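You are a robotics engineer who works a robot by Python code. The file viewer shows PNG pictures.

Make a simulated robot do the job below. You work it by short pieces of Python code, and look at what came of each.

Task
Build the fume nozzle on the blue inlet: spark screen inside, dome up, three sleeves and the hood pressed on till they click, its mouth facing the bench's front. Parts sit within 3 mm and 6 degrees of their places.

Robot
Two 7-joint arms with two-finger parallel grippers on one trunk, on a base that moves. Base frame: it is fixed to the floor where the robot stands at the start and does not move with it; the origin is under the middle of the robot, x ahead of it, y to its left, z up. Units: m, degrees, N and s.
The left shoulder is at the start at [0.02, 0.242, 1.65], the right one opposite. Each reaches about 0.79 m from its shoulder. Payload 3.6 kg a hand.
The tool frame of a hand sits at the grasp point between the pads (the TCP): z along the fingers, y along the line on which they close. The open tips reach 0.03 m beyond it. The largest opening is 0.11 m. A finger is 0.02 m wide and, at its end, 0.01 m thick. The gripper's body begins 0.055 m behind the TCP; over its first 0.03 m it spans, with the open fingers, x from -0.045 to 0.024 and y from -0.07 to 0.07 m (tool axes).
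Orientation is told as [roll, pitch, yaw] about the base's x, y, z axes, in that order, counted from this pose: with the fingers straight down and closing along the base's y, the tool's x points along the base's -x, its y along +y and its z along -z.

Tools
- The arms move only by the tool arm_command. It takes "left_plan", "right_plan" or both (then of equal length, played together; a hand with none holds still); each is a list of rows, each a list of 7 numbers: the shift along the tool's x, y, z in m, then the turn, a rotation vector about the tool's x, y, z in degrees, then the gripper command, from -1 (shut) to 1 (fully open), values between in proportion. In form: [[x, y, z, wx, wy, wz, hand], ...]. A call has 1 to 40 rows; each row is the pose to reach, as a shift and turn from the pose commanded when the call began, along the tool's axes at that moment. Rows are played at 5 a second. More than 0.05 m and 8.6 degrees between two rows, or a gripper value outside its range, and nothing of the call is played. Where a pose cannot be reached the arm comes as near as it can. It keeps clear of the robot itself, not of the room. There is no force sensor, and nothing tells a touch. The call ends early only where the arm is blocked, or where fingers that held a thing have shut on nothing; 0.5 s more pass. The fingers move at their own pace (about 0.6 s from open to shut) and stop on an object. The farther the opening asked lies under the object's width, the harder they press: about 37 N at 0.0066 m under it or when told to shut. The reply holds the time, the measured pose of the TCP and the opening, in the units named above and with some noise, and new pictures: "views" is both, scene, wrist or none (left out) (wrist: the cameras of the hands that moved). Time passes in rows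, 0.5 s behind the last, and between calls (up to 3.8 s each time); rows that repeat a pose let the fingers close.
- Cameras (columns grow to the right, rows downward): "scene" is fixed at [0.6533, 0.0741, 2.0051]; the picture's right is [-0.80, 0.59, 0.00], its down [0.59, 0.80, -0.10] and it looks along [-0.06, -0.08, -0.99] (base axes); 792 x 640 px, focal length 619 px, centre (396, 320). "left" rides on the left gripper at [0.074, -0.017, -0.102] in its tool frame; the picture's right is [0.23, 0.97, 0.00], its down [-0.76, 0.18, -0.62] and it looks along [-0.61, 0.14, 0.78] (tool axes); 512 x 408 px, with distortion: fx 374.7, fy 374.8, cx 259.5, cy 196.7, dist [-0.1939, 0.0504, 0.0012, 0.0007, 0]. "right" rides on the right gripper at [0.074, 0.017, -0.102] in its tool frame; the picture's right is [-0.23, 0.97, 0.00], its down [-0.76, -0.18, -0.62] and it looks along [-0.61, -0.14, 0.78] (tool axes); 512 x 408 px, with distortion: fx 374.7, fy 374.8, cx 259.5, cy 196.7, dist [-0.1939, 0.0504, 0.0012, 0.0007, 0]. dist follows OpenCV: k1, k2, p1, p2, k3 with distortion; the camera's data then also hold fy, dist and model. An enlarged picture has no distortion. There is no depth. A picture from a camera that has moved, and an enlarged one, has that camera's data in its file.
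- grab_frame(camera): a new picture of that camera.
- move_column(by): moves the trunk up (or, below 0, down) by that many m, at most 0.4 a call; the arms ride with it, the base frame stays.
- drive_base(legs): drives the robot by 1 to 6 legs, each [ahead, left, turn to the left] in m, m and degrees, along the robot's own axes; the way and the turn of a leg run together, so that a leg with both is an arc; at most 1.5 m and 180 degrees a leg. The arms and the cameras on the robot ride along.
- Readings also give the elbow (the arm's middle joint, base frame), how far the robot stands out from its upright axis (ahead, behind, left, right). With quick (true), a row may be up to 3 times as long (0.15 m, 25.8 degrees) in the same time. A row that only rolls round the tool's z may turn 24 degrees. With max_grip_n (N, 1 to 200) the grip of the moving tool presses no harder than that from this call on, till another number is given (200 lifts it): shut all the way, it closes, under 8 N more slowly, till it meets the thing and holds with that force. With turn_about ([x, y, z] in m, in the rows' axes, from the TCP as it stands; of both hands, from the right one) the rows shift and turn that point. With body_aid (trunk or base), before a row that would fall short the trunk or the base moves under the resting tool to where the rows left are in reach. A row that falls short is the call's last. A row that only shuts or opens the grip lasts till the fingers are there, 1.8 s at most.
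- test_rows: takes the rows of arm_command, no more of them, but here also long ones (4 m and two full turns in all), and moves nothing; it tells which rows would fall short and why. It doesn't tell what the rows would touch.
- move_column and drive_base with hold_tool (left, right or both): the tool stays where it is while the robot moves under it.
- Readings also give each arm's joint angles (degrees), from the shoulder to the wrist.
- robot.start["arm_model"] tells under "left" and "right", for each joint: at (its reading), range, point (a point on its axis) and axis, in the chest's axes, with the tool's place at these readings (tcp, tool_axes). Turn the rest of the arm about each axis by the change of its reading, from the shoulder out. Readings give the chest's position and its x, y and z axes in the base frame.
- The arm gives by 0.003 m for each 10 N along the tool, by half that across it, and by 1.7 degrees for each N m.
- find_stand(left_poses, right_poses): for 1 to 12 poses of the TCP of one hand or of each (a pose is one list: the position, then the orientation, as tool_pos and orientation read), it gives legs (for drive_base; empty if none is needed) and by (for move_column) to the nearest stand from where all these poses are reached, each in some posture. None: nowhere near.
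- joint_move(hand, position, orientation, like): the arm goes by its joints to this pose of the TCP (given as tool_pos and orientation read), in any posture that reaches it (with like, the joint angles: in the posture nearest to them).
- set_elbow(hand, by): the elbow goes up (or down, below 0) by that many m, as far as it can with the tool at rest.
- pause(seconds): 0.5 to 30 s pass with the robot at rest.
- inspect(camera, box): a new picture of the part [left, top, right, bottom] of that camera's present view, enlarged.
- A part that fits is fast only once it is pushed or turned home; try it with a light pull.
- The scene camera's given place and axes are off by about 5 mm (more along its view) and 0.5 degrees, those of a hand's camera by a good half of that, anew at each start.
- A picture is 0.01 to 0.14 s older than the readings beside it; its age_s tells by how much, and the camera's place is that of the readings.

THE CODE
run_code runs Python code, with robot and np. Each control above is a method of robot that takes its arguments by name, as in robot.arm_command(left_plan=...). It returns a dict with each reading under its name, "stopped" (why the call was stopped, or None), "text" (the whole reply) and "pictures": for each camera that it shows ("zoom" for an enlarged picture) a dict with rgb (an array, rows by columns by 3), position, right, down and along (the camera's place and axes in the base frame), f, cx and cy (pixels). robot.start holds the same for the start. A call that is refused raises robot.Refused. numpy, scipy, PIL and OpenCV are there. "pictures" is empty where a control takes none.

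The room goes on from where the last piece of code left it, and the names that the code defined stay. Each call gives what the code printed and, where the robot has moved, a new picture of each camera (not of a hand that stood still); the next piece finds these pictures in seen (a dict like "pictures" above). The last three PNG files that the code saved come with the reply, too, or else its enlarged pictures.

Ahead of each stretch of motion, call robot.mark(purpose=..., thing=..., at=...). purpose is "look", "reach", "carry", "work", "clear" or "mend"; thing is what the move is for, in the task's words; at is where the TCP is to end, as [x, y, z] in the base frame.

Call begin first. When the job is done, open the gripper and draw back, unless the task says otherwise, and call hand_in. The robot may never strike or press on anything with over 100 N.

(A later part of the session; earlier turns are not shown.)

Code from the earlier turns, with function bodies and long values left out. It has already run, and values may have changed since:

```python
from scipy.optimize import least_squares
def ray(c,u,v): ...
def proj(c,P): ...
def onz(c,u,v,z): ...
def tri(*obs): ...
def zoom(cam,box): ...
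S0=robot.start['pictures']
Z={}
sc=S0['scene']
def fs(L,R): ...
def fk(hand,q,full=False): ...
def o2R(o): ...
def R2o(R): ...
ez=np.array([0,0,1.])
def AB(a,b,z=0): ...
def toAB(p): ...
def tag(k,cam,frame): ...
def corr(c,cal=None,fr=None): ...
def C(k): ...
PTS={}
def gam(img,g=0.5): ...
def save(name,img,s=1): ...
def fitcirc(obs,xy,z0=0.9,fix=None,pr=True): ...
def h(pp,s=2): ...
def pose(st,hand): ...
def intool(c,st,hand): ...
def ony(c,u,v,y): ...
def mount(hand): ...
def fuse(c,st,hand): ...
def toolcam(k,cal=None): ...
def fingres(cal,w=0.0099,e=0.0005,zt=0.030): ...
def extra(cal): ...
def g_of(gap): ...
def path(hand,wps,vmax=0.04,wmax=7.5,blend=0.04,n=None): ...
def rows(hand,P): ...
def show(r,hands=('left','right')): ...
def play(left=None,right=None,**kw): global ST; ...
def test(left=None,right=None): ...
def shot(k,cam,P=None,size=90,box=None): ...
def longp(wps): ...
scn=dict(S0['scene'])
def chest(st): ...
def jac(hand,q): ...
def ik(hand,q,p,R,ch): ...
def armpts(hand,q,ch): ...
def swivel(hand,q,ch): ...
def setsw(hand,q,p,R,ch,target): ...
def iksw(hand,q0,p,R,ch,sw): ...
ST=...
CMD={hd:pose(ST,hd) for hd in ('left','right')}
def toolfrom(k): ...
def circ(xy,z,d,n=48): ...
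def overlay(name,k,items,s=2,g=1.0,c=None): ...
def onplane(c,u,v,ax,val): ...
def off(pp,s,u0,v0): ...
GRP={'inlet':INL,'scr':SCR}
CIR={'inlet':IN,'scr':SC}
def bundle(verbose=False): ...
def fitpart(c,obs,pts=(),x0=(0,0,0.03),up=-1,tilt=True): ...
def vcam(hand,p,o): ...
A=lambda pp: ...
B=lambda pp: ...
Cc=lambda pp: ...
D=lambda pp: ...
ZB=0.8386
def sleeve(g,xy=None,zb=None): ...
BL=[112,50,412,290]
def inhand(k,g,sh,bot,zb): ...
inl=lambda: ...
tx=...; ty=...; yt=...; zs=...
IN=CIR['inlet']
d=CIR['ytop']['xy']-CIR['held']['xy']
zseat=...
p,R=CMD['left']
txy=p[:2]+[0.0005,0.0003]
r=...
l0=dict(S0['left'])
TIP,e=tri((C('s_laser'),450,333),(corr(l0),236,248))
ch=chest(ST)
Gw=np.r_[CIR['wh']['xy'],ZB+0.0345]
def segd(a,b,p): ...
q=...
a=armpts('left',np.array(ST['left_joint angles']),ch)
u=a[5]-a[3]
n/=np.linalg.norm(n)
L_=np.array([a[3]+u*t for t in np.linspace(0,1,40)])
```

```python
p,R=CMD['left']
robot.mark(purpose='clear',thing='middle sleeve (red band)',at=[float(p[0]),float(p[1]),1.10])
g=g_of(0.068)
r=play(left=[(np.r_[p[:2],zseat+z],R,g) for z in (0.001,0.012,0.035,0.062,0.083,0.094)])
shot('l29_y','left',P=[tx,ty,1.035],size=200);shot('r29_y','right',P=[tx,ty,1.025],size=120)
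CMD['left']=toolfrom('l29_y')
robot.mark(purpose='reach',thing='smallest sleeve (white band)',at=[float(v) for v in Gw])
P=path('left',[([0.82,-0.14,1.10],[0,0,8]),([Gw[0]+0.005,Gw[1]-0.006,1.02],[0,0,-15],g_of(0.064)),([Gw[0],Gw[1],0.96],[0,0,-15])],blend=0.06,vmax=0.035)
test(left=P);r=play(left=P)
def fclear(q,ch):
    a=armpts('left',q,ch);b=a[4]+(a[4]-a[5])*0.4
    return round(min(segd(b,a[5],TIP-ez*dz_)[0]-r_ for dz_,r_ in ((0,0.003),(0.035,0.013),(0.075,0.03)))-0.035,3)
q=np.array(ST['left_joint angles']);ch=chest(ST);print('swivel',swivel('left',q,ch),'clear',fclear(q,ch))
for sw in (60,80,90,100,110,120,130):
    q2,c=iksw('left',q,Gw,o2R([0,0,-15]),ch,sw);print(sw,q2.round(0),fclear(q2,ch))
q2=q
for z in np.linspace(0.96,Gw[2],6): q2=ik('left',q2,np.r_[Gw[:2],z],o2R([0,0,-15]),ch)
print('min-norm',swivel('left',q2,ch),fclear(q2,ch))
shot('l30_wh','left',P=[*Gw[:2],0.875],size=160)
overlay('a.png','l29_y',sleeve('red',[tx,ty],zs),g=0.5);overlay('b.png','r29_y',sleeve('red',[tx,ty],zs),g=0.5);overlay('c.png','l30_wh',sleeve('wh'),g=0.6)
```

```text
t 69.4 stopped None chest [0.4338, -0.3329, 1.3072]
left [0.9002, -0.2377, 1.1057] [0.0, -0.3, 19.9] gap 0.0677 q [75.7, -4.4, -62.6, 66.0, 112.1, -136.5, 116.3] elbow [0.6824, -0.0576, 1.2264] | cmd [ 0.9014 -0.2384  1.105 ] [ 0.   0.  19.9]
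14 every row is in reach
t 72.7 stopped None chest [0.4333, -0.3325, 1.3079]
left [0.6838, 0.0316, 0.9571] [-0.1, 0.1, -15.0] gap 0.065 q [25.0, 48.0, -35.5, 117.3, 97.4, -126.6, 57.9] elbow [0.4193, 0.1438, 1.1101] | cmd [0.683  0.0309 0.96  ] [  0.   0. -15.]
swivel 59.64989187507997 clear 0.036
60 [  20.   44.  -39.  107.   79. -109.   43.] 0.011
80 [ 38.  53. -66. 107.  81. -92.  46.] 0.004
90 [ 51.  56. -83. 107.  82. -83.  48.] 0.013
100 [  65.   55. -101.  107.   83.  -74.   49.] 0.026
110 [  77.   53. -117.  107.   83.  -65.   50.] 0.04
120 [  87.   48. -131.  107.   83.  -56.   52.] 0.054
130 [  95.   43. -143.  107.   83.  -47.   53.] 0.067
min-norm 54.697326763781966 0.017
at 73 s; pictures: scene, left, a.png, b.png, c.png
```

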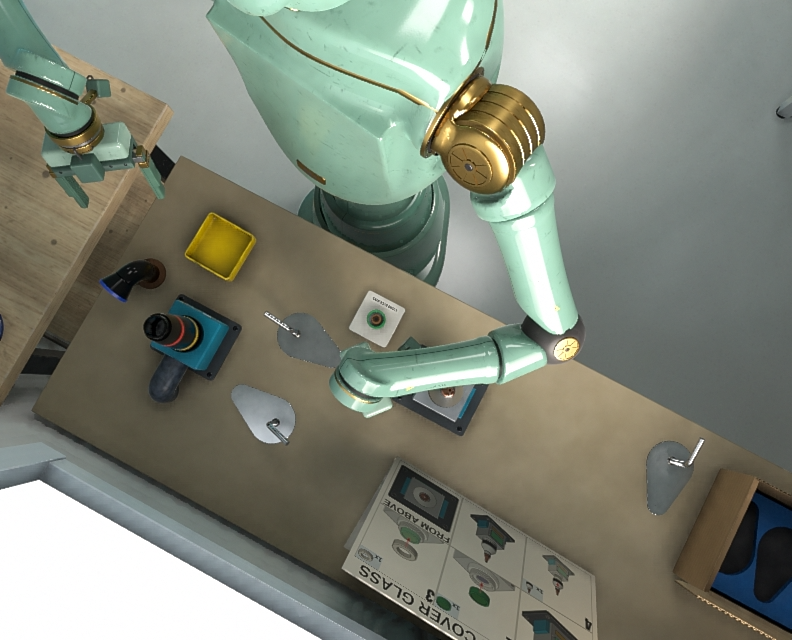

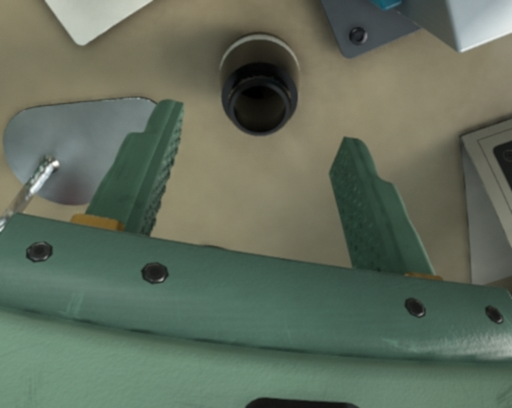

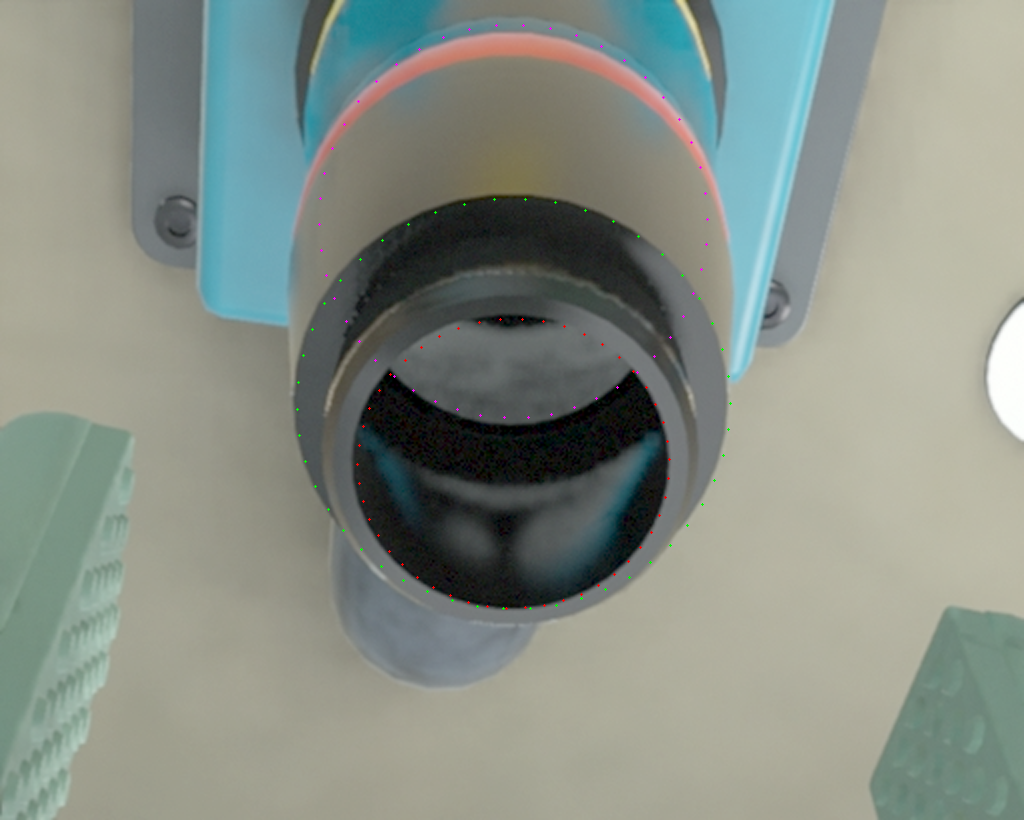

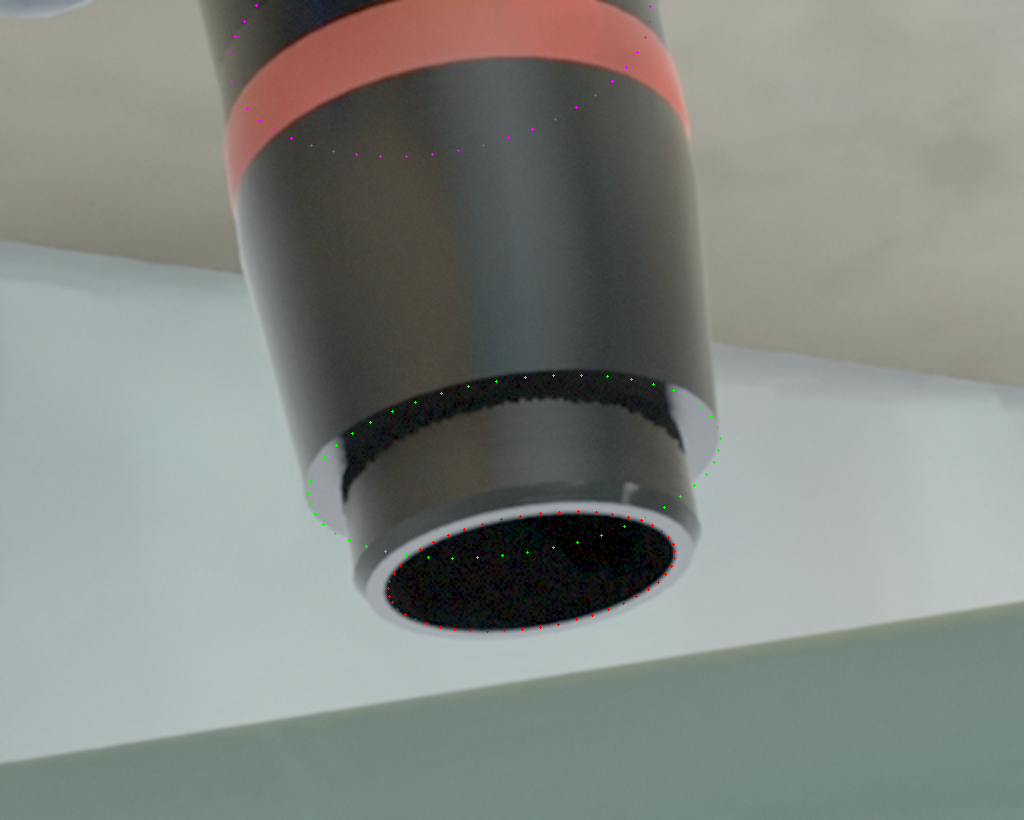

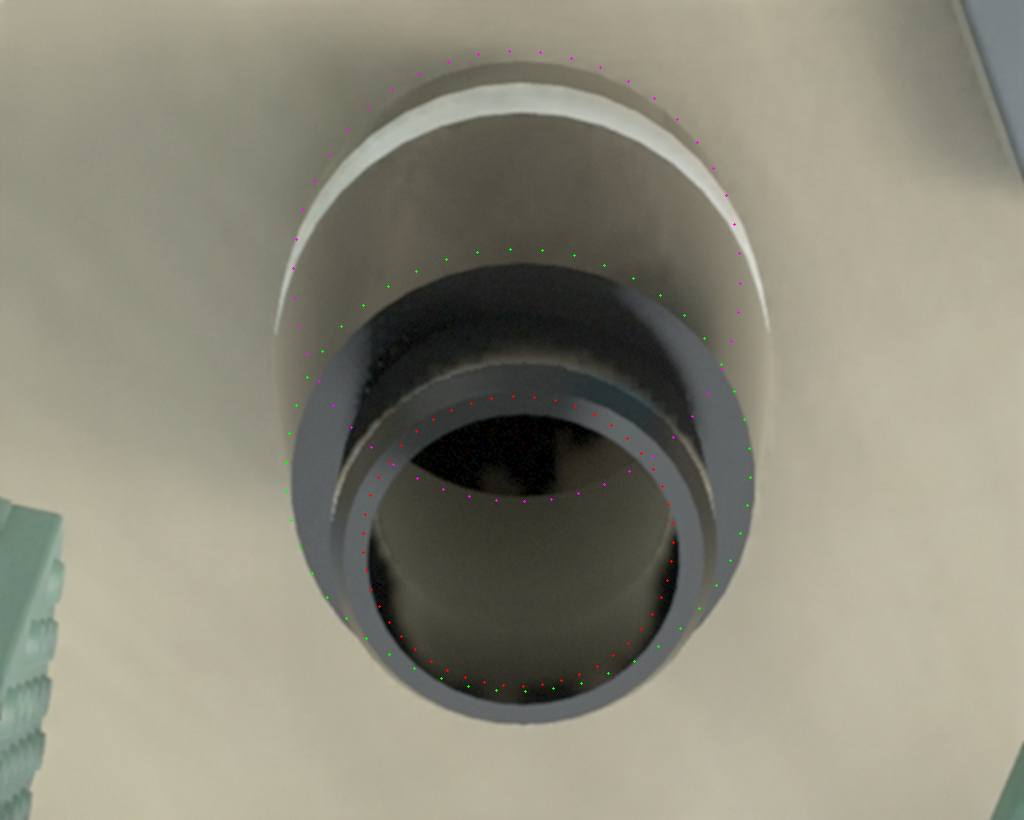

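```python
for up in (0.08,0.10,0.13):
    ch2=(ch[0]+ez*up-ch[1][:,0]*0.022*min(1,up/0.15),ch[1]);out=[]
    for sw in (30,45,60,75,90,105):
        q2,c=iksw('left',q,Gw,o2R([0,0,-15]),ch2,sw);out.append(fclear(q2,ch2))
    sl=armpts('left',q,ch2)[1];sr=armpts('right',q,ch2)[1]
    print(up,out,'L tower',np.linalg.norm(np.r_[tx,ty,1.056+0.19]-sl).round(3),'R hood',np.linalg.norm(np.r_[0.9,-0.385,0.882+0.19]-sr).round(3),'R tower',np.linalg.norm(np.r_[tx,ty,1.11+0.19]-sr).round(3))
for sw in (60,75,90,105,120,130):
    q2,c=iksw('left',q,*CMD['left'],ch,sw);print(sw,armpts('left',q2,ch)[3],fclear(q2,ch))
GRP['rtop']={'sh':[('l29_y',h([(293,405),(325,295),(410,220),(510,194),(610,219),(695,295),(728,405),(712,480),(310,478)])),('r29_y',h([(306,490),(340,437),(430,393),(565,369),(660,382),(718,432),(700,473),(325,523)]))],
 'rim_in':[('l29_y',h([(352,462),(390,367),(510,315),(635,371),(668,462),(622,565),(510,608),(400,565)])),('r29_y',h([(387,590),(430,547),(560,514),(650,525),(675,553),(625,600),(495,631),(410,617)]))]}
CIR['rtop']=fitcirc(GRP['rtop'],IN['xy'],1.03)
GRP['wh']['sh'].append(('l30_wh',h([(291,485),(325,372),(415,288),(522,263),(630,289),(720,372),(755,485),(735,572),(311,572)])))
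GRP['wh']['rim_in'].append(('l30_wh',h([(368,560),(411,461),(524,415),(635,461),(679,560),(634,661),(524,704),(414,661)])))
GRP['wh']['bot'].append(('l30_wh',h([(520,61),(420,85),(620,85)])))
bundle();IN=CIR['inlet']
```

```text
0.08 [np.float64(0.055), np.float64(0.041), np.float64(0.029), np.float64(0.025), np.float64(0.033), np.float64(0.047)] L tower 0.566 R hood 0.533 R tower 0.517
0.1 [np.float64(0.058), np.float64(0.045), np.float64(0.034), np.float64(0.032), np.float64(0.038), np.float64(0.051)] L tower 0.573 R hood 0.547 R tower 0.523
0.13 [np.float64(0.062), np.float64(0.051), np.float64(0.043), np.float64(0.041), np.float64(0.046), np.float64(0.056)] L tower 0.586 R hood 0.57 R tower 0.534
60 [0.4207 0.1469 1.1113] 0.038
75 [0.4347 0.1789 1.1636] 0.056
90 [0.4565 0.197  1.2198] 0.079
105 [0.4847 0.1999 1.2759] 0.1
120 [0.5173 0.1875 1.3283] 0.115
130 [0.5363 0.1745 1.354 ] 0.12
xy [ 0.9018 -0.2386] rms mm 0.2 {'sh': (1.0319, 'dia', 45.6), 'rim_in': (1.0448, 'dia', 31.1)}
cost 152.5 725
scene [ -0.4  -4.6 -16.6] [ 0.28 -0.13  0.65] sd [2.6 3.  1. ] [0.15 0.12 0.04]
left [-1.3  0.3 -3.7] [-0.13  0.28  0.13] sd [0.2 0.5 0.8] [0.08 0.07 0.04]
right [-0.   0.1 -0.2] [ 0.05 -0.02  0.01] sd [0.2 0.4 0.7] [0.06 0.05 0.04]
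inlet [ 0.9015 -0.2388] [0.4 0.3] {'rim_in': (0.9278, 45.1), 'ledge_in': (0.9207, 31.6), 'flange_top': (0.9153, 66.9), 'flange_bot': (0.9022, 67.4)}
scr [ 0.6397 -0.1852] [0.3 0.3] {'top': (0.8561, 43.6), 'bot': (0.839, 43.5)}
yel [0.5636 0.2876] [0.4 0.4] {'rim_in': (0.915, 38.4), 'sh': (0.902, 52.6), 'bot': (0.8416, 60.3)}
red [0.4526 0.2397] [0.4 0.5] {'rim_in': (0.9063, 31.2), 'sh': (0.8939, 45.6), 'bot': (0.8368, 50.5)}
wh [0.6832 0.0309] [0.3 0.3] {'rim_in': (0.8986, 24.5), 'sh': (0.8859, 38.7), 'bot': (0.8406, 46.0)}
ytop [ 0.9018 -0.2382] [0.5 0.5] {'sh': (0.9771, 52.4), 'rim_in': (0.99, 38.6)}
rtop [ 0.9015 -0.2388] [0.6 0.7] {'sh': (1.0326, 45.4), 'rim_in': (1.0455, 31.1)}
at 73 s; pictures: none, as the robot has not moved
```

```python
ST=robot.move_column(by=0.10,hold_tool='left');show(ST)
CMD={hd:pose(ST,hd) for hd in ('left','right')}
q=np.array(ST['left_joint angles']);ch=chest(ST);print('swivel',swivel('left',q,ch),'clear',fclear(q,ch))
Gw=np.r_[CIR['wh']['xy'],ZB+0.0345]
cl=[fclear(iksw('left',q,Gw,o2R([0,0,-15]),ch,sw)[0],ch) for sw in (45,60,75,90)];print(cl)
if min(cl)>0.025:
    shot('l31_wh','left',P=[*Gw[:2],0.875],size=160);CMD['left']=toolfrom('l31_wh')
    r=play(left=path('left',[(Gw,[0,0,-15],g_of(0.062))],vmax=0.022))
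    q=np.array(ST['left_joint angles']);ch=chest(ST);print('swivel',swivel('left',q,ch),'clear',fclear(q,ch))
    shot('l32_wh','left',box=BL);overlay('a.png','l32_wh',sleeve('wh'),g=0.6);print(toolfrom('l32_wh')[0])
```

```text
t 74.7 stopped None chest [0.4198, -0.3358, 1.4057]
left [0.6842, 0.0311, 0.9579] [-0.1, 0.2, -15.0] gap 0.065 q [16.1, 38.4, -34.8, 100.9, 76.0, -110.9, 38.5] elbow [0.4027, 0.1022, 1.1654] | cmd [0.683  0.0309 0.96  ] [  0.   0. -15.]
right [0.8122, -0.4297, 1.2107] [0.2, -22.0, 60.0] gap 0.1085 q [67.2, 63.2, -67.3, 135.8, 101.7, -93.7, 54.7] elbow [0.7307, -0.7735, 1.349] | cmd [ 0.81 -0.43  1.11] [  0. -22.  60.]
swivel 53.426124279539344 clear 0.068
[np.float64(0.044), np.float64(0.033), np.float64(0.031), np.float64(0.037)]
t 76.4 stopped None chest [0.4197, -0.3358, 1.4058]
left [0.6829, 0.0323, 0.8735] [-0.2, -0.3, -15.1] gap 0.0617 q [14.3, 32.7, -37.2, 85.2, 62.6, -93.1, 24.5] elbow [0.4066, 0.0725, 1.1467] | cmd [0.6832 0.0309 0.8731] [  0.   0. -15.]
swivel 52.30057649441675 clear 0.037
[0.6825 0.0319 0.874 ]
at 76 s; pictures: scene, right, left, a.png
```

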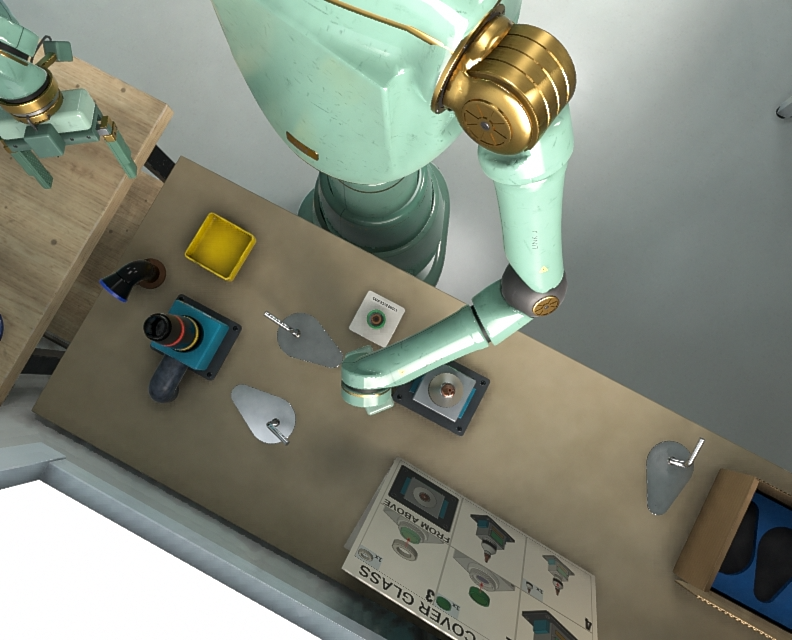

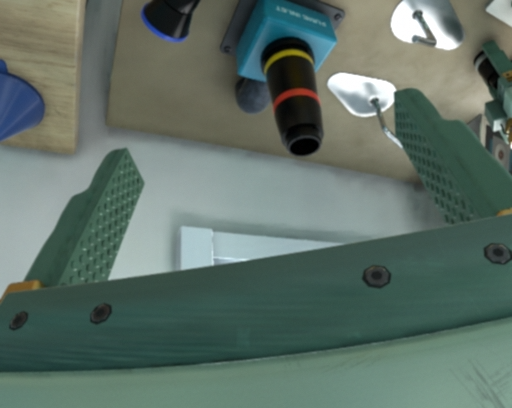

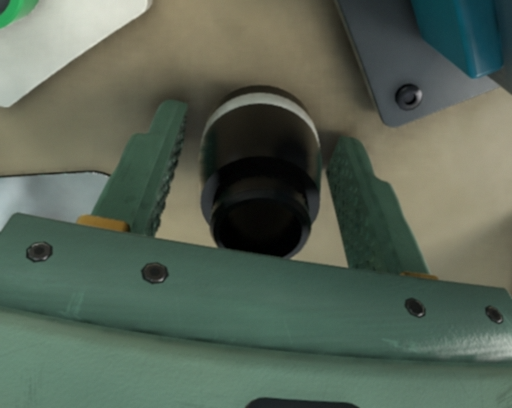

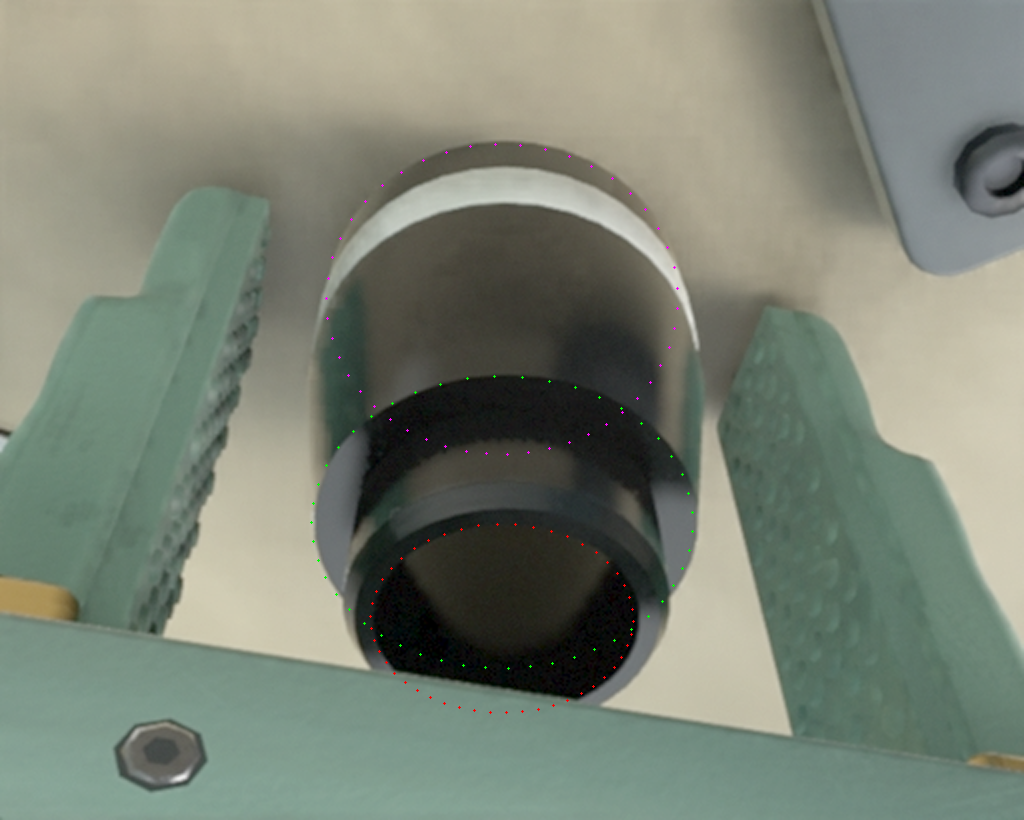

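```python
CMD['left']=toolfrom('l32_wh');Rw=o2R([0,0,-15.1]);Gw2=Gw+[0,0.0003,0]
r=play(left=[(Gw2,Rw,g_of(0.056)),(Gw2,Rw,-1.0)])
shot('l33_wh','left',box=BL)
if 0.042<r['left_finger_gap']<0.048:
    tx,ty=CIR['rtop']['xy'];zs=CIR['rtop']['sh'][0]
    robot.mark(purpose='carry',thing='smallest sleeve (white band)',at=[float(tx),float(ty),float(zs+0.038)])
    P=path('left',[([Gw[0]+0.003,Gw[1]-0.004,0.99],[0,0,-14]),([0.80,-0.115,1.125],[0,0,5]),([tx,ty,1.135],[0,0,20]),([tx,ty,zs+0.0345+0.024],[0,0,20])],blend=0.06,vmax=0.032)
    P=[(Gw2+ez*0.004,Rw,-1.0)]+P
    test(left=P);r=play(left=P)
    shot('l34_in','left',box=[152,10,372,186]);shot('r34_in','right',P=[tx,ty,zs+0.02],size=90)
    rt_=lambda:[circ(CIR['rtop']['xy'],*(CIR['rtop'][n]*[1,2])) for n in ('rim_in','sh')]
    overlay('a.png','l34_in',rt_(),g=0.5);overlay('b.png','r34_in',rt_(),g=0.5);print(toolfrom('l34_in')[0])
    shot('l34_wh','left',box=BL);save('c.png',gam(np.hstack([Z['l33_wh']['rgb'],Z['l34_wh']['rgb']]),0.6))
```

```text
t 77.5 stopped None chest [0.4197, -0.3357, 1.4058]
left [0.6845, 0.0307, 0.8709] [-0.3, -0.2, -15.1] gap 0.0451 q [14.7, 32.3, -37.3, 84.5, 62.5, -93.1, 24.3] elbow [0.4095, 0.0712, 1.1464] | cmd [0.6832 0.0312 0.8731] [  0.    0.  -15.1]
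20 every row is in reach
t 82.0 stopped None chest [0.4185, -0.3377, 1.4075]
left [0.9021, -0.239, 1.0902] [0.1, -0.2, 19.9] gap 0.0451 q [61.3, -9.0, -59.1, 52.9, 85.1, -118.8, 94.5] elbow [0.65, -0.0927, 1.2699] | cmd [ 0.9015 -0.2388  1.0911] [ 0.  0. 20.]
[ 0.902  -0.2393  1.0903]
at 82 s; pictures: scene, left, a.png, b.png, c.png
```

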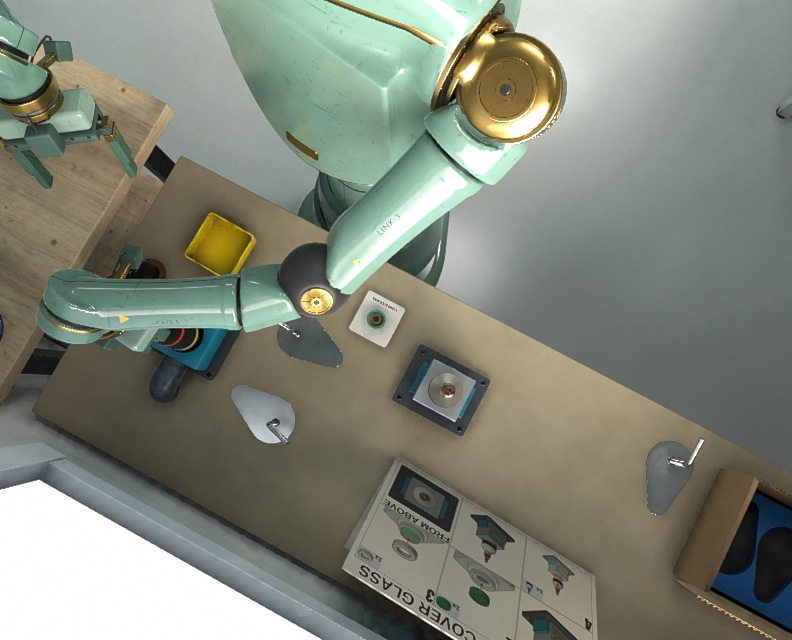

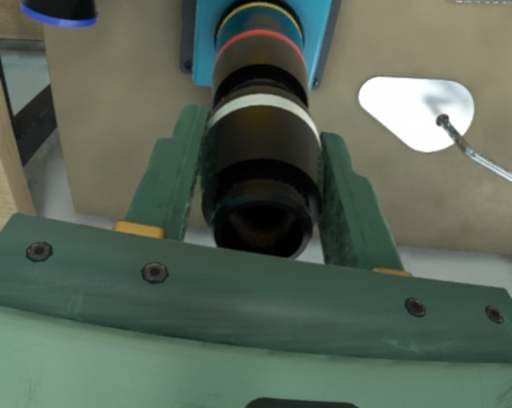

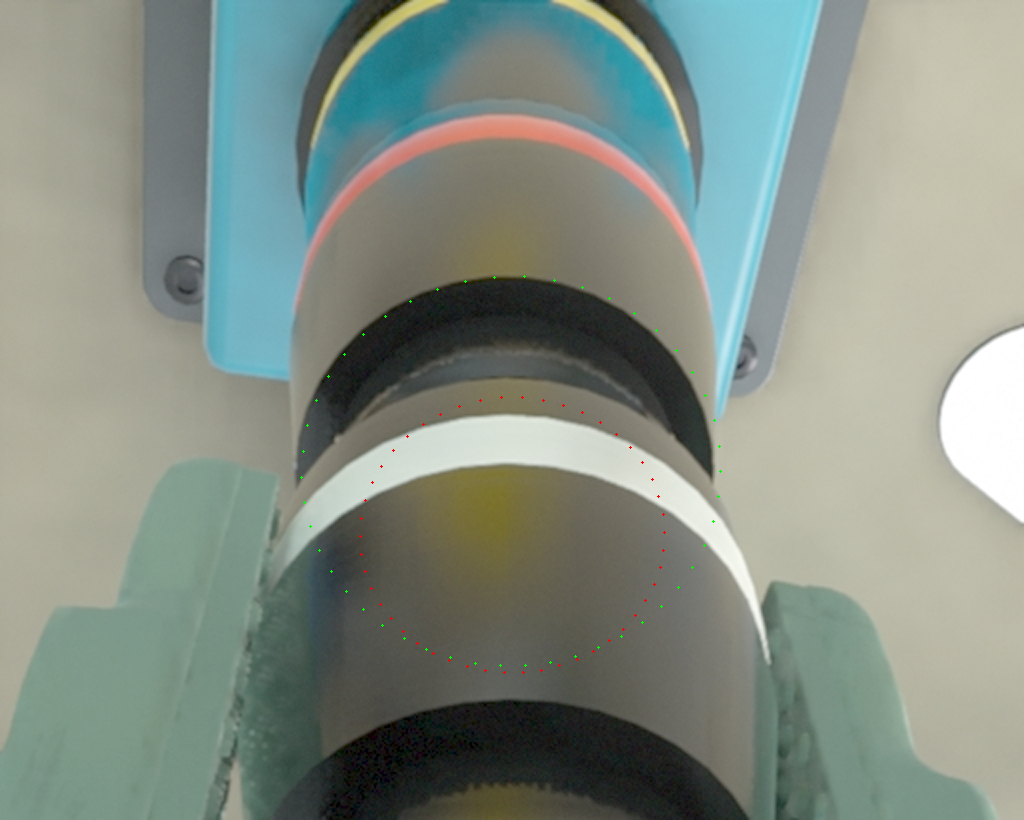

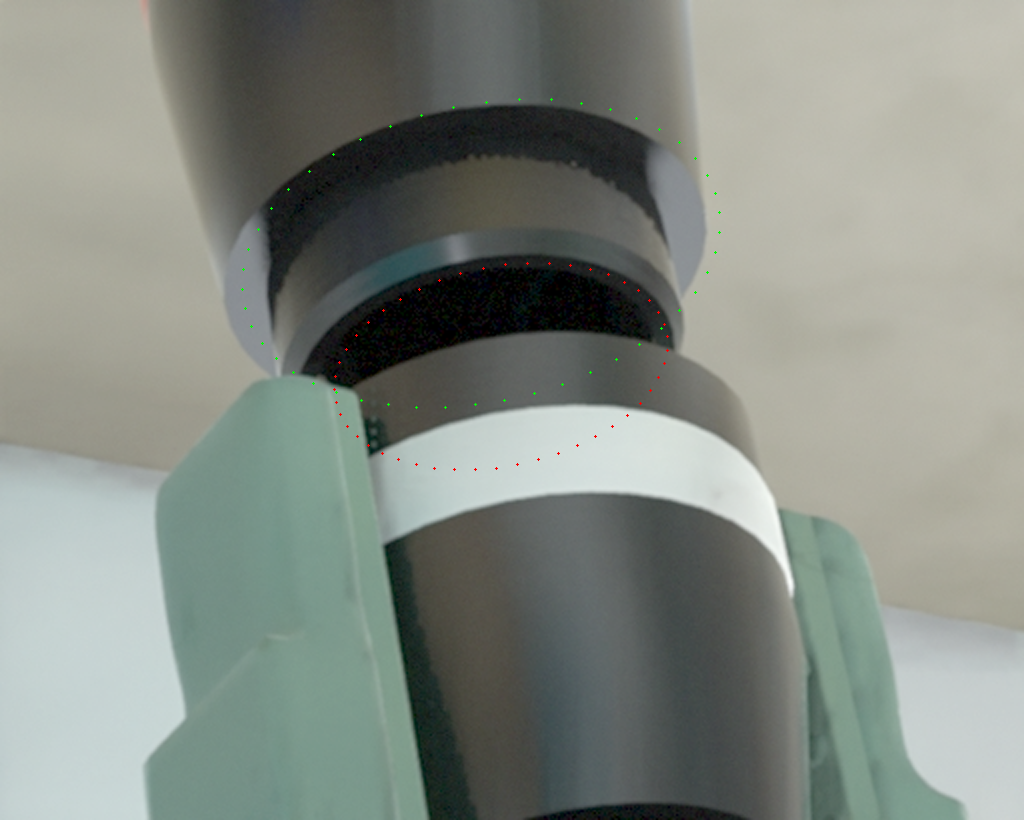

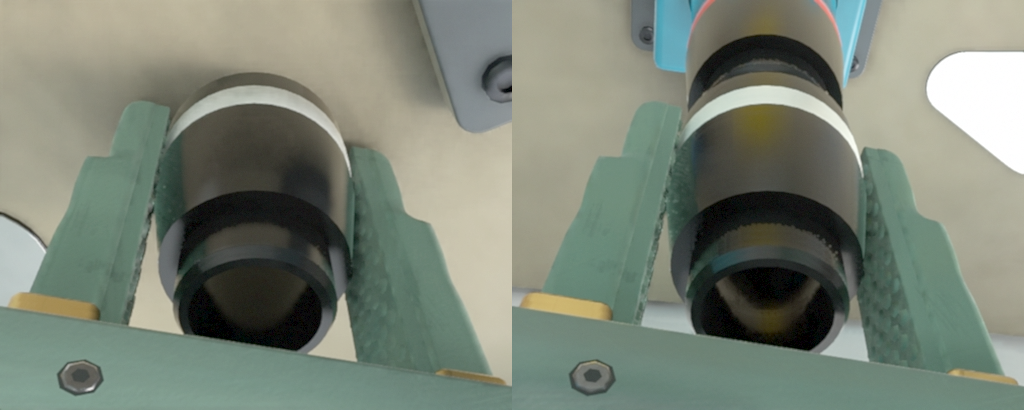

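```python
GRP['rtop']['sh']+=[('l34_in',h([(296,470),(318,385),(400,305),(505,277),(610,303),(688,380),(714,465)])),('r34_in',h([(223,290),(255,212),(360,139),(520,104),(630,128),(690,180),(706,230),(690,287),(245,345)]))]
GRP['held']={'b0':[('l34_in',h([(510,414),(410,434),(330,481),(285,535),(610,436),(690,487),(740,552)])),('r34_in',h([(370,457),(460,420),(575,404),(680,421),(750,465)]))],
 'b1':[('l34_in',h([(510,464),(410,483),(325,531),(610,485),(695,538)])),('r34_in',h([(385,545),(480,508),(600,492),(700,508),(770,552)]))],
 'bt':[('l34_in',h([(510,378),(410,398),(335,443),(610,400),(685,450)])),('r34_in',h([(355,386),(450,345),(565,330),(660,346),(730,390)]))]}
CIR['held']=fitcirc(GRP['held'],IN['xy'],1.065)
bundle();IN=CIR['inlet'];del GRP['held']
CMD['left']=toolfrom('l34_in');p,R=CMD['left'];d=CIR['rtop']['xy']-CIR['held']['xy'];print(p,R2o(R),d)
if np.linalg.norm(d)<0.004:
    txy=p[:2]+d;zseat=p[2]-(CIR['held']['bt'][0]-CIR['rtop']['sh'][0]);print('seat',zseat)
    r=play(left=[(np.r_[txy,zseat+z],R,-1.0) for z in (0.022,0.017,0.013,0.009,0.006,0.004)])
    shot('l35_in','left',box=[152,10,372,186]);shot('r35_in','right',P=[tx,ty,zs+0.005],size=90)
    overlay('a.png','l35_in',rt_()[1:],g=0.5);overlay('b.png','r35_in',rt_()[1:],g=0.5);print(toolfrom('l35_in')[0])
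```

```text
xy [ 0.9023 -0.2397] rms mm 0.28 {'b0': (1.0671, 'dia', 45.9), 'b1': (1.0762, 'dia', 45.5), 'bt': (1.059, 'dia', 45.7)}
cost 159.4 785
scene [ -0.4  -4.6 -16.6] [ 0.29 -0.13  0.65] sd [2.6 3.  1. ] [0.15 0.12 0.04]
left [-1.3  0.3 -3.8] [-0.12  0.27  0.13] sd [0.2 0.4 0.7] [0.08 0.07 0.04]
right [-0.1  0.2 -0.2] [ 0.07 -0.01  0.02] sd [0.2 0.4 0.7] [0.06 0.05 0.04]
inlet [ 0.9015 -0.2388] [0.4 0.3] {'rim_in': (0.9278, 45.1), 'ledge_in': (0.9207, 31.6), 'flange_top': (0.9153, 66.9), 'flange_bot': (0.9022, 67.4)}
scr [ 0.6397 -0.1852] [0.3 0.3] {'top': (0.8561, 43.6), 'bot': (0.8391, 43.5)}
yel [0.5636 0.2875] [0.4 0.4] {'rim_in': (0.9151, 38.4), 'sh': (0.902, 52.6), 'bot': (0.8417, 60.3)}
red [0.4526 0.2396] [0.4 0.5] {'rim_in': (0.9064, 31.2), 'sh': (0.894, 45.6), 'bot': (0.8369, 50.5)}
wh [0.6831 0.0309] [0.3 0.3] {'rim_in': (0.8987, 24.5), 'sh': (0.8859, 38.7), 'bot': (0.8407, 46.0)}
ytop [ 0.9018 -0.2382] [0.5 0.5] {'sh': (0.9771, 52.4), 'rim_in': (0.99, 38.6)}
rtop [ 0.902 -0.239] [0.5 0.5] {'sh': (1.0325, 45.5), 'rim_in': (1.0455, 31.2)}
held [ 0.9019 -0.2392] [0.6 0.5] {'b0': (1.0664, 45.5), 'b1': (1.0755, 44.9), 'bt': (1.0583, 45.3)}
[ 0.9019 -0.2391  1.0904] [ 0.0542 -0.1783 19.9588] [0.0001 0.0002]
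seat 1.064605353237634
t 83.4 stopped None chest [0.4188, -0.3375, 1.4074]
left [0.9013, -0.2391, 1.0686] [0.1, -0.3, 19.9] gap 0.0451 q [59.9, -9.6, -60.0, 50.5, 81.8, -114.5, 91.3] elbow [0.6445, -0.0968, 1.2637] | cmd [ 0.902  -0.2389  1.0686] [ 0.05 -0.18 19.96]
[ 0.9013 -0.2391  1.0696]
at 83 s; pictures: scene, left, a.png, b.png
```

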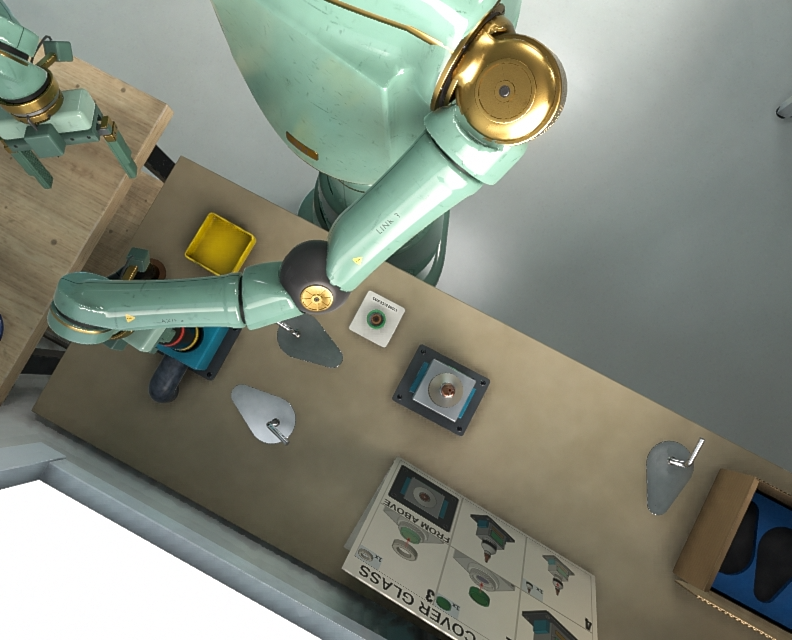

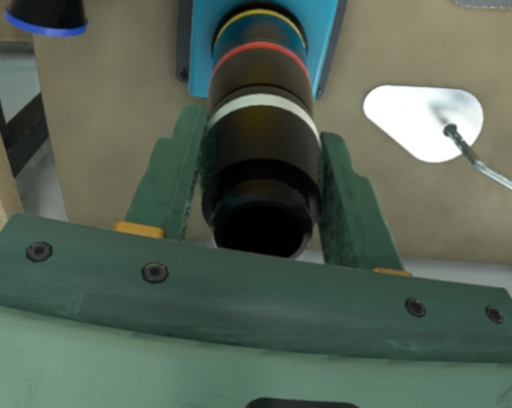

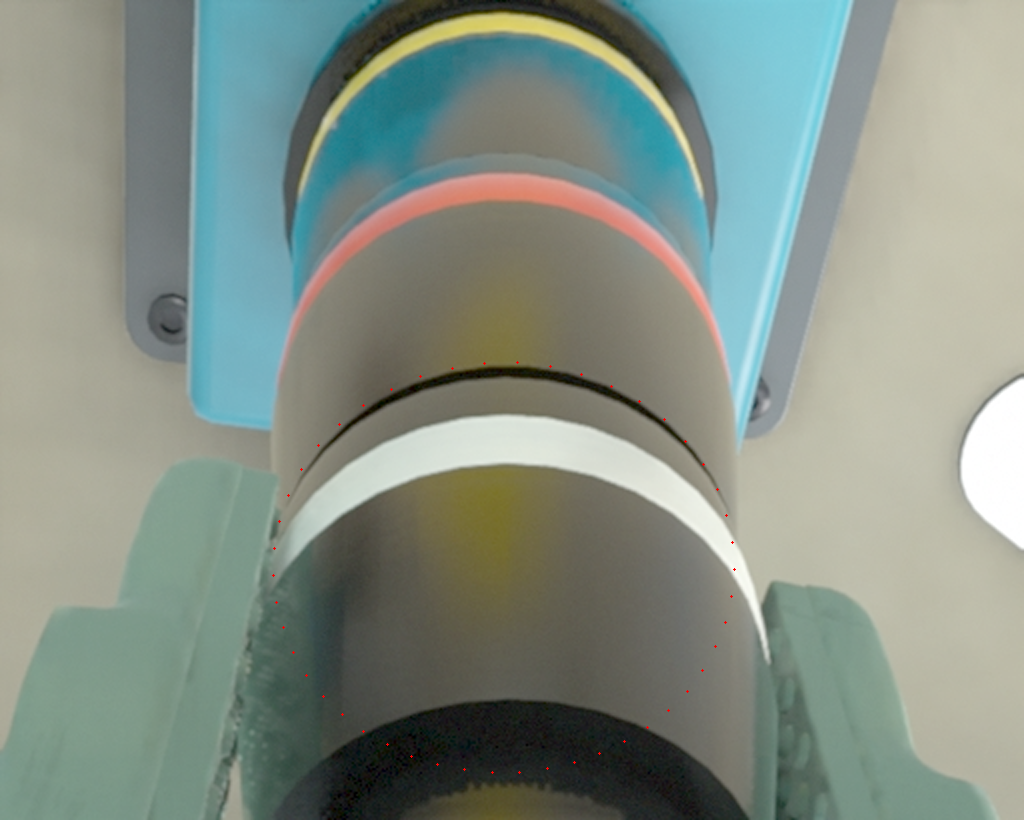

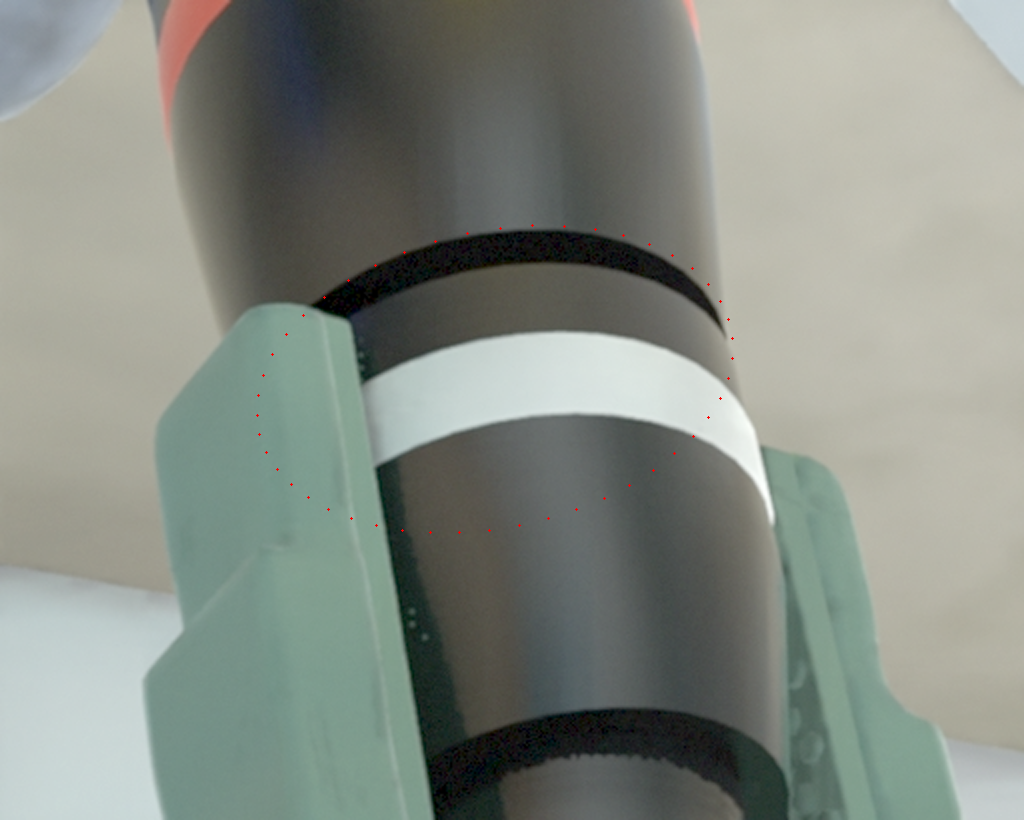

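```python
p,R=CMD['left'];txy=p[:2]
robot.mark(purpose='work',thing='smallest sleeve (white band)',at=[float(txy[0]),float(txy[1]),float(zseat)])
r=play(left=[(np.r_[txy,zseat+z],R,-1.0) for z in (0.0015,-0.0015,-0.0045,-0.0075,-0.010)])
shot('r36_in','right',P=[tx,ty,zs+0.005],size=90);save('a.png',gam(Z['r36_in']['rgb'],0.5),2)
if r['left_tool_pos'][2]<zseat+0.0018 and not r['stopped']:
    r=play(left=[(np.r_[txy,zseat+z],R,-1.0) for z in (-0.005,0.0,0.0035)])
    shot('r37_in','right',P=[tx,ty,zs+0.005],size=90);save('b.png',gam(Z['r37_in']['rgb'],0.5),2)
```

```text
t 84.6 stopped None chest [0.4183, -0.3347, 1.4065]
left [0.9019, -0.2384, 1.0628] [0.0, -0.3, 19.9] gap 0.0451 q [59.9, -10.1, -60.0, 48.8, 80.7, -112.8, 89.7] elbow [0.6471, -0.0994, 1.2623] | cmd [ 0.902  -0.2389  1.0546] [ 0.05 -0.18 19.96]
t 85.5 stopped None chest [0.4207, -0.3357, 1.4055]
left [0.9019, -0.2383, 1.0628] [0.0, -0.3, 19.9] gap 0.0451 q [59.5, -9.5, -59.9, 50.5, 81.1, -113.8, 90.9] elbow [0.6478, -0.0959, 1.2617] | cmd [ 0.902  -0.2389  1.0681] [ 0.05 -0.18 19.96]
at 85 s; pictures: scene, left, a.png, b.png
```

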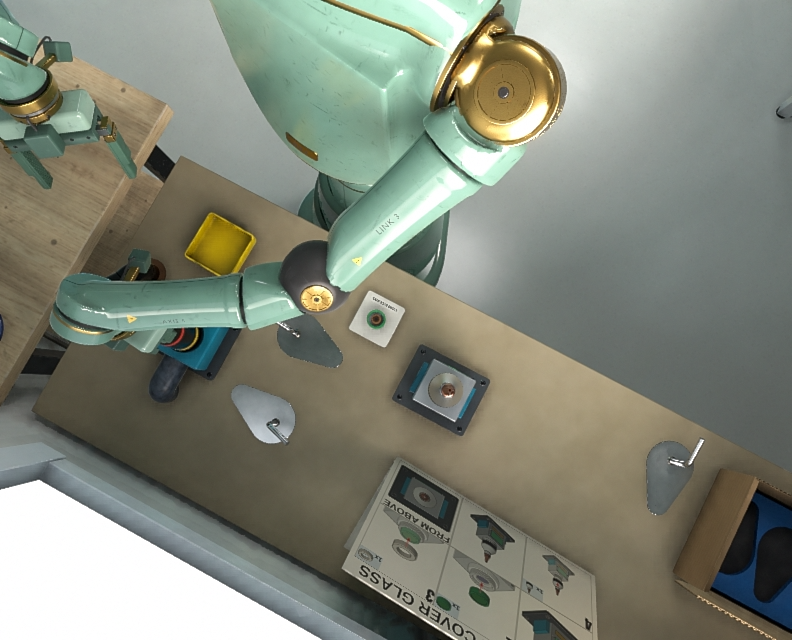

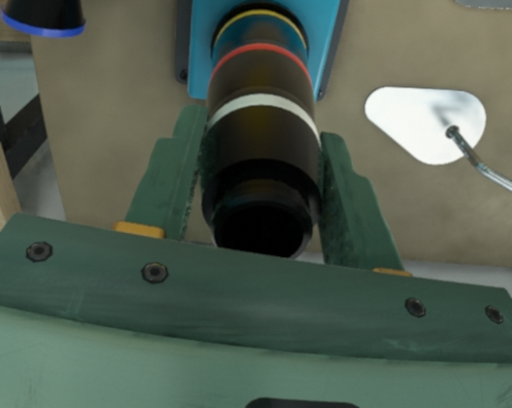

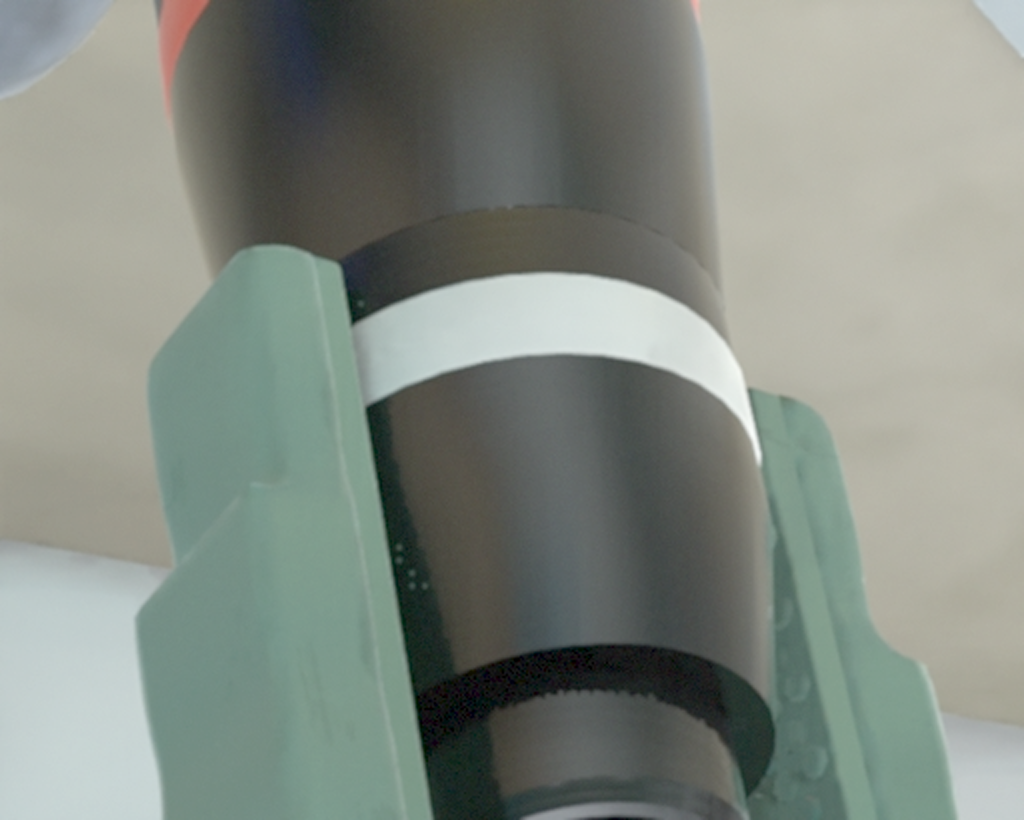

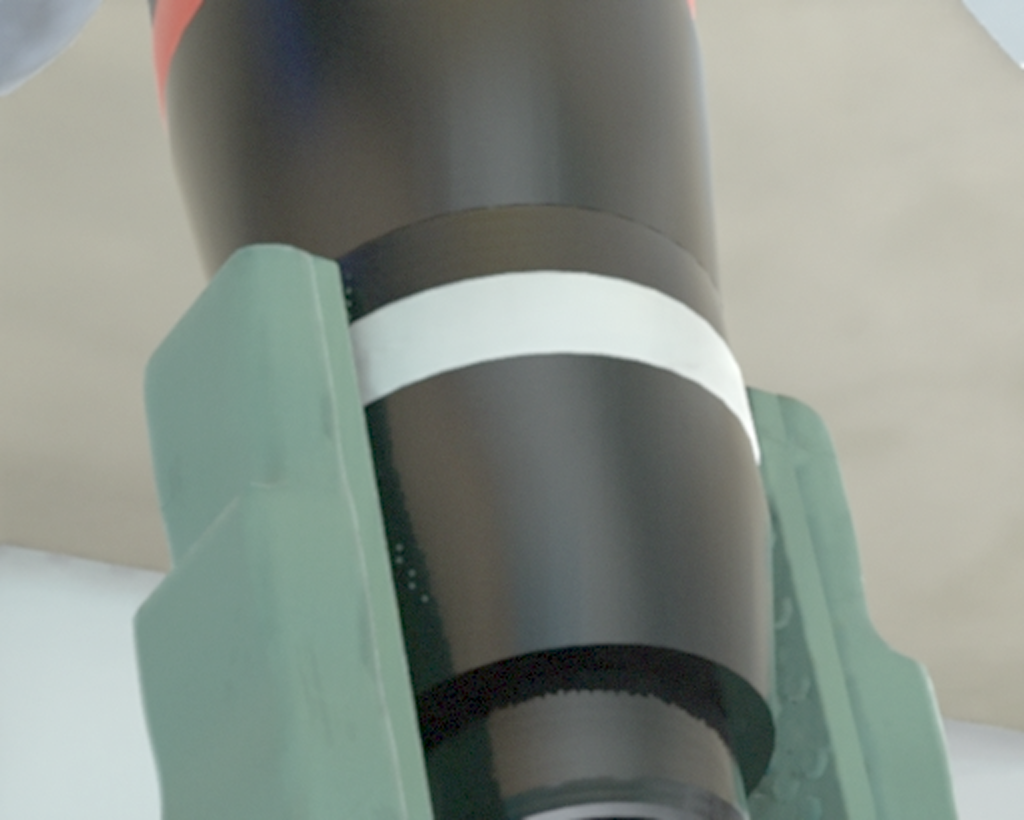

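```python
HO={'stand':[('s_hood',[(515,146),(580,131),(650,148),(580,434),(500,415),(455,375)]),('r1_hood',[(154,115),(180,58),(235,38),(290,58),(314,110),(300,157),(183,181)]),('r14_hood',h([(365,10),(378,75),(410,125),(688,40),(675,105),(640,152)]))],
'bot':[('s_hood',[(645,208),(668,275),(650,337),(610,368),(565,377)]),('r1_hood',[(183,118),(197,86),(235,69),(272,84),(286,115)])],
's1':[('s_hood',[(575,172),(597,205),(606,250),(598,295),(570,328)]),('r1_hood',[(190,135),(210,108),(240,99),(270,106),(290,130)]),('r14_hood',h([(430,78),(465,50),(510,41),(560,52),(600,80),(628,118)]))],
's2':[('s_hood',[(241,267),(275,305),(320,350),(365,385),(402,406)]),('r1_hood',[(195,277),(215,291),(250,295),(285,287),(308,270)]),('r14_hood',h([(342,320),(355,362),(400,410),(460,445),(500,454),(527,447)]))],
'b1':[('s_hood',[(106,331),(100,348),(130,388),(190,440),(260,497),(320,535),(345,541)]),('r1_hood',[(179,335),(185,358),(215,373),(255,378),(300,368),(328,350),(335,325)]),('r14_hood',h([(275,347),(248,372),(241,415),(265,475),(320,535),(390,576),(450,585),(495,565),(513,535)]))],
'b2':[('s_hood',[(77,360),(100,402),(160,460),(240,520),(300,556),(328,564)]),('r1_hood',[(177,358),(200,380),(255,392),(305,381),(335,356)]),('r14_hood',h([(224,420),(245,487),(300,550),(370,592),(430,604),(480,590)]))]}
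HN=['x','y','z0','phi','rs','rb','h1','r1','u2','h2','th','r2','L1','rm1','L2','rm2']
def hoodc(x):
    m=dict(zip(HN,x));b=np.array([m['x'],m['y'],m['z0']]);e=np.array([np.cos(m['phi']),np.sin(m['phi']),0]);n=e*np.sin(m['th'])+ez*np.cos(m['th']);c2=b+e*m['u2']+ez*m['h2']
    return {'stand':(b,ez,m['rs']),'bot':(b,ez,m['rb']),'s1':(b+ez*m['h1'],ez,m['r1']),'s2':(c2,n,m['r2']),'b1':(c2+n*m['L1'],n,m['rm1']),'b2':(c2+n*m['L2'],n,m['rm2'])}
def c3(c,n,r,N=48):
    a=np.cross(n,[0.3,0.5,0.1]);a/=np.linalg.norm(a);b=np.cross(n,a);t=np.linspace(0,2*np.pi,N+1);return c+r*(np.outer(np.cos(t),a)+np.outer(np.sin(t),b))
def curvd(cam,P,pp):
    U=proj(cam,P);a=U[:-1];d=U[1:]-a;out=[]
    for p in np.array(pp,float):
        t=np.clip(((p-a)*d).sum(1)/(d*d).sum(1),0,1);e=a+d*t[:,None]-p;i=np.argmin((e*e).sum(1));out.append(np.linalg.norm(e[i])*np.sign(d[i,0]*e[i,1]-d[i,1]*e[i,0]))
    return out
def hres(x,obs,cams):
    cs=hoodc(x);return np.array([v for n in obs for k,pp in obs[n] for v in curvd(cams[k],c3(*cs[n],N=180),pp)])
cams={k:C(k) for k in ('s_hood','r1_hood','r14_hood')}
s=least_squares(lambda x:hres(x,HO,cams),[0.897,-0.388,0.845,0.3,0.029,0.0194,0.025,0.0194,0.035,0.065,1.4,0.0194,0.03,0.027,0.036,0.027],x_scale=[.001]*3+[.03]+[.001]*6+[.03]+[.001]*5,loss='soft_l1')
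HM=s.x;print({n:round(float(np.degrees(v) if n in('phi','th') else v),4) for n,v in zip(HN,HM)},np.sqrt(np.mean(s.fun**2)))
for nm,k,sc_ in (('a.png','s_hood',1),('b.png','r1_hood',2),('c.png','r14_hood',2)): overlay(nm,k,[c3(*v) for v in hoodc(HM).values()],s=sc_,g=0.6)
print('bench',np.degrees(np.arctan2(*(PTS['ib3']-PTS['ib2'])[1::-1])),np.degrees(np.arctan2(*(PTS['ib2']-PTS['ib1'])[1::-1]))-90,np.degrees(np.arctan2(*(PTS['lb2']-PTS['lb1'])[1::-1]))-90,np.degrees(np.arctan2(*(onz(corr(scn),792,478,ZB)-onz(corr(scn),181,156,ZB))[1::-1]))-90)
```

```text
{'x': 0.9018, 'y': -0.3931, 'z0': 0.8441, 'phi': 12.9806, 'rs': 0.0298, 'rb': 0.019, 'h1': 0.0322, 'r1': 0.0194, 'u2': 0.0316, 'h2': 0.0578, 'th': 77.4654, 'r2': 0.0224, 'L1': 0.0271, 'rm1': 0.0297, 'L2': 0.0322, 'rm2': 0.0308} 4.874523199551221
bench 25.0791495619092 24.92443058468207 24.968821312019458 24.694970962316816
at 85 s; pictures: a.png, b.png, c.png
```

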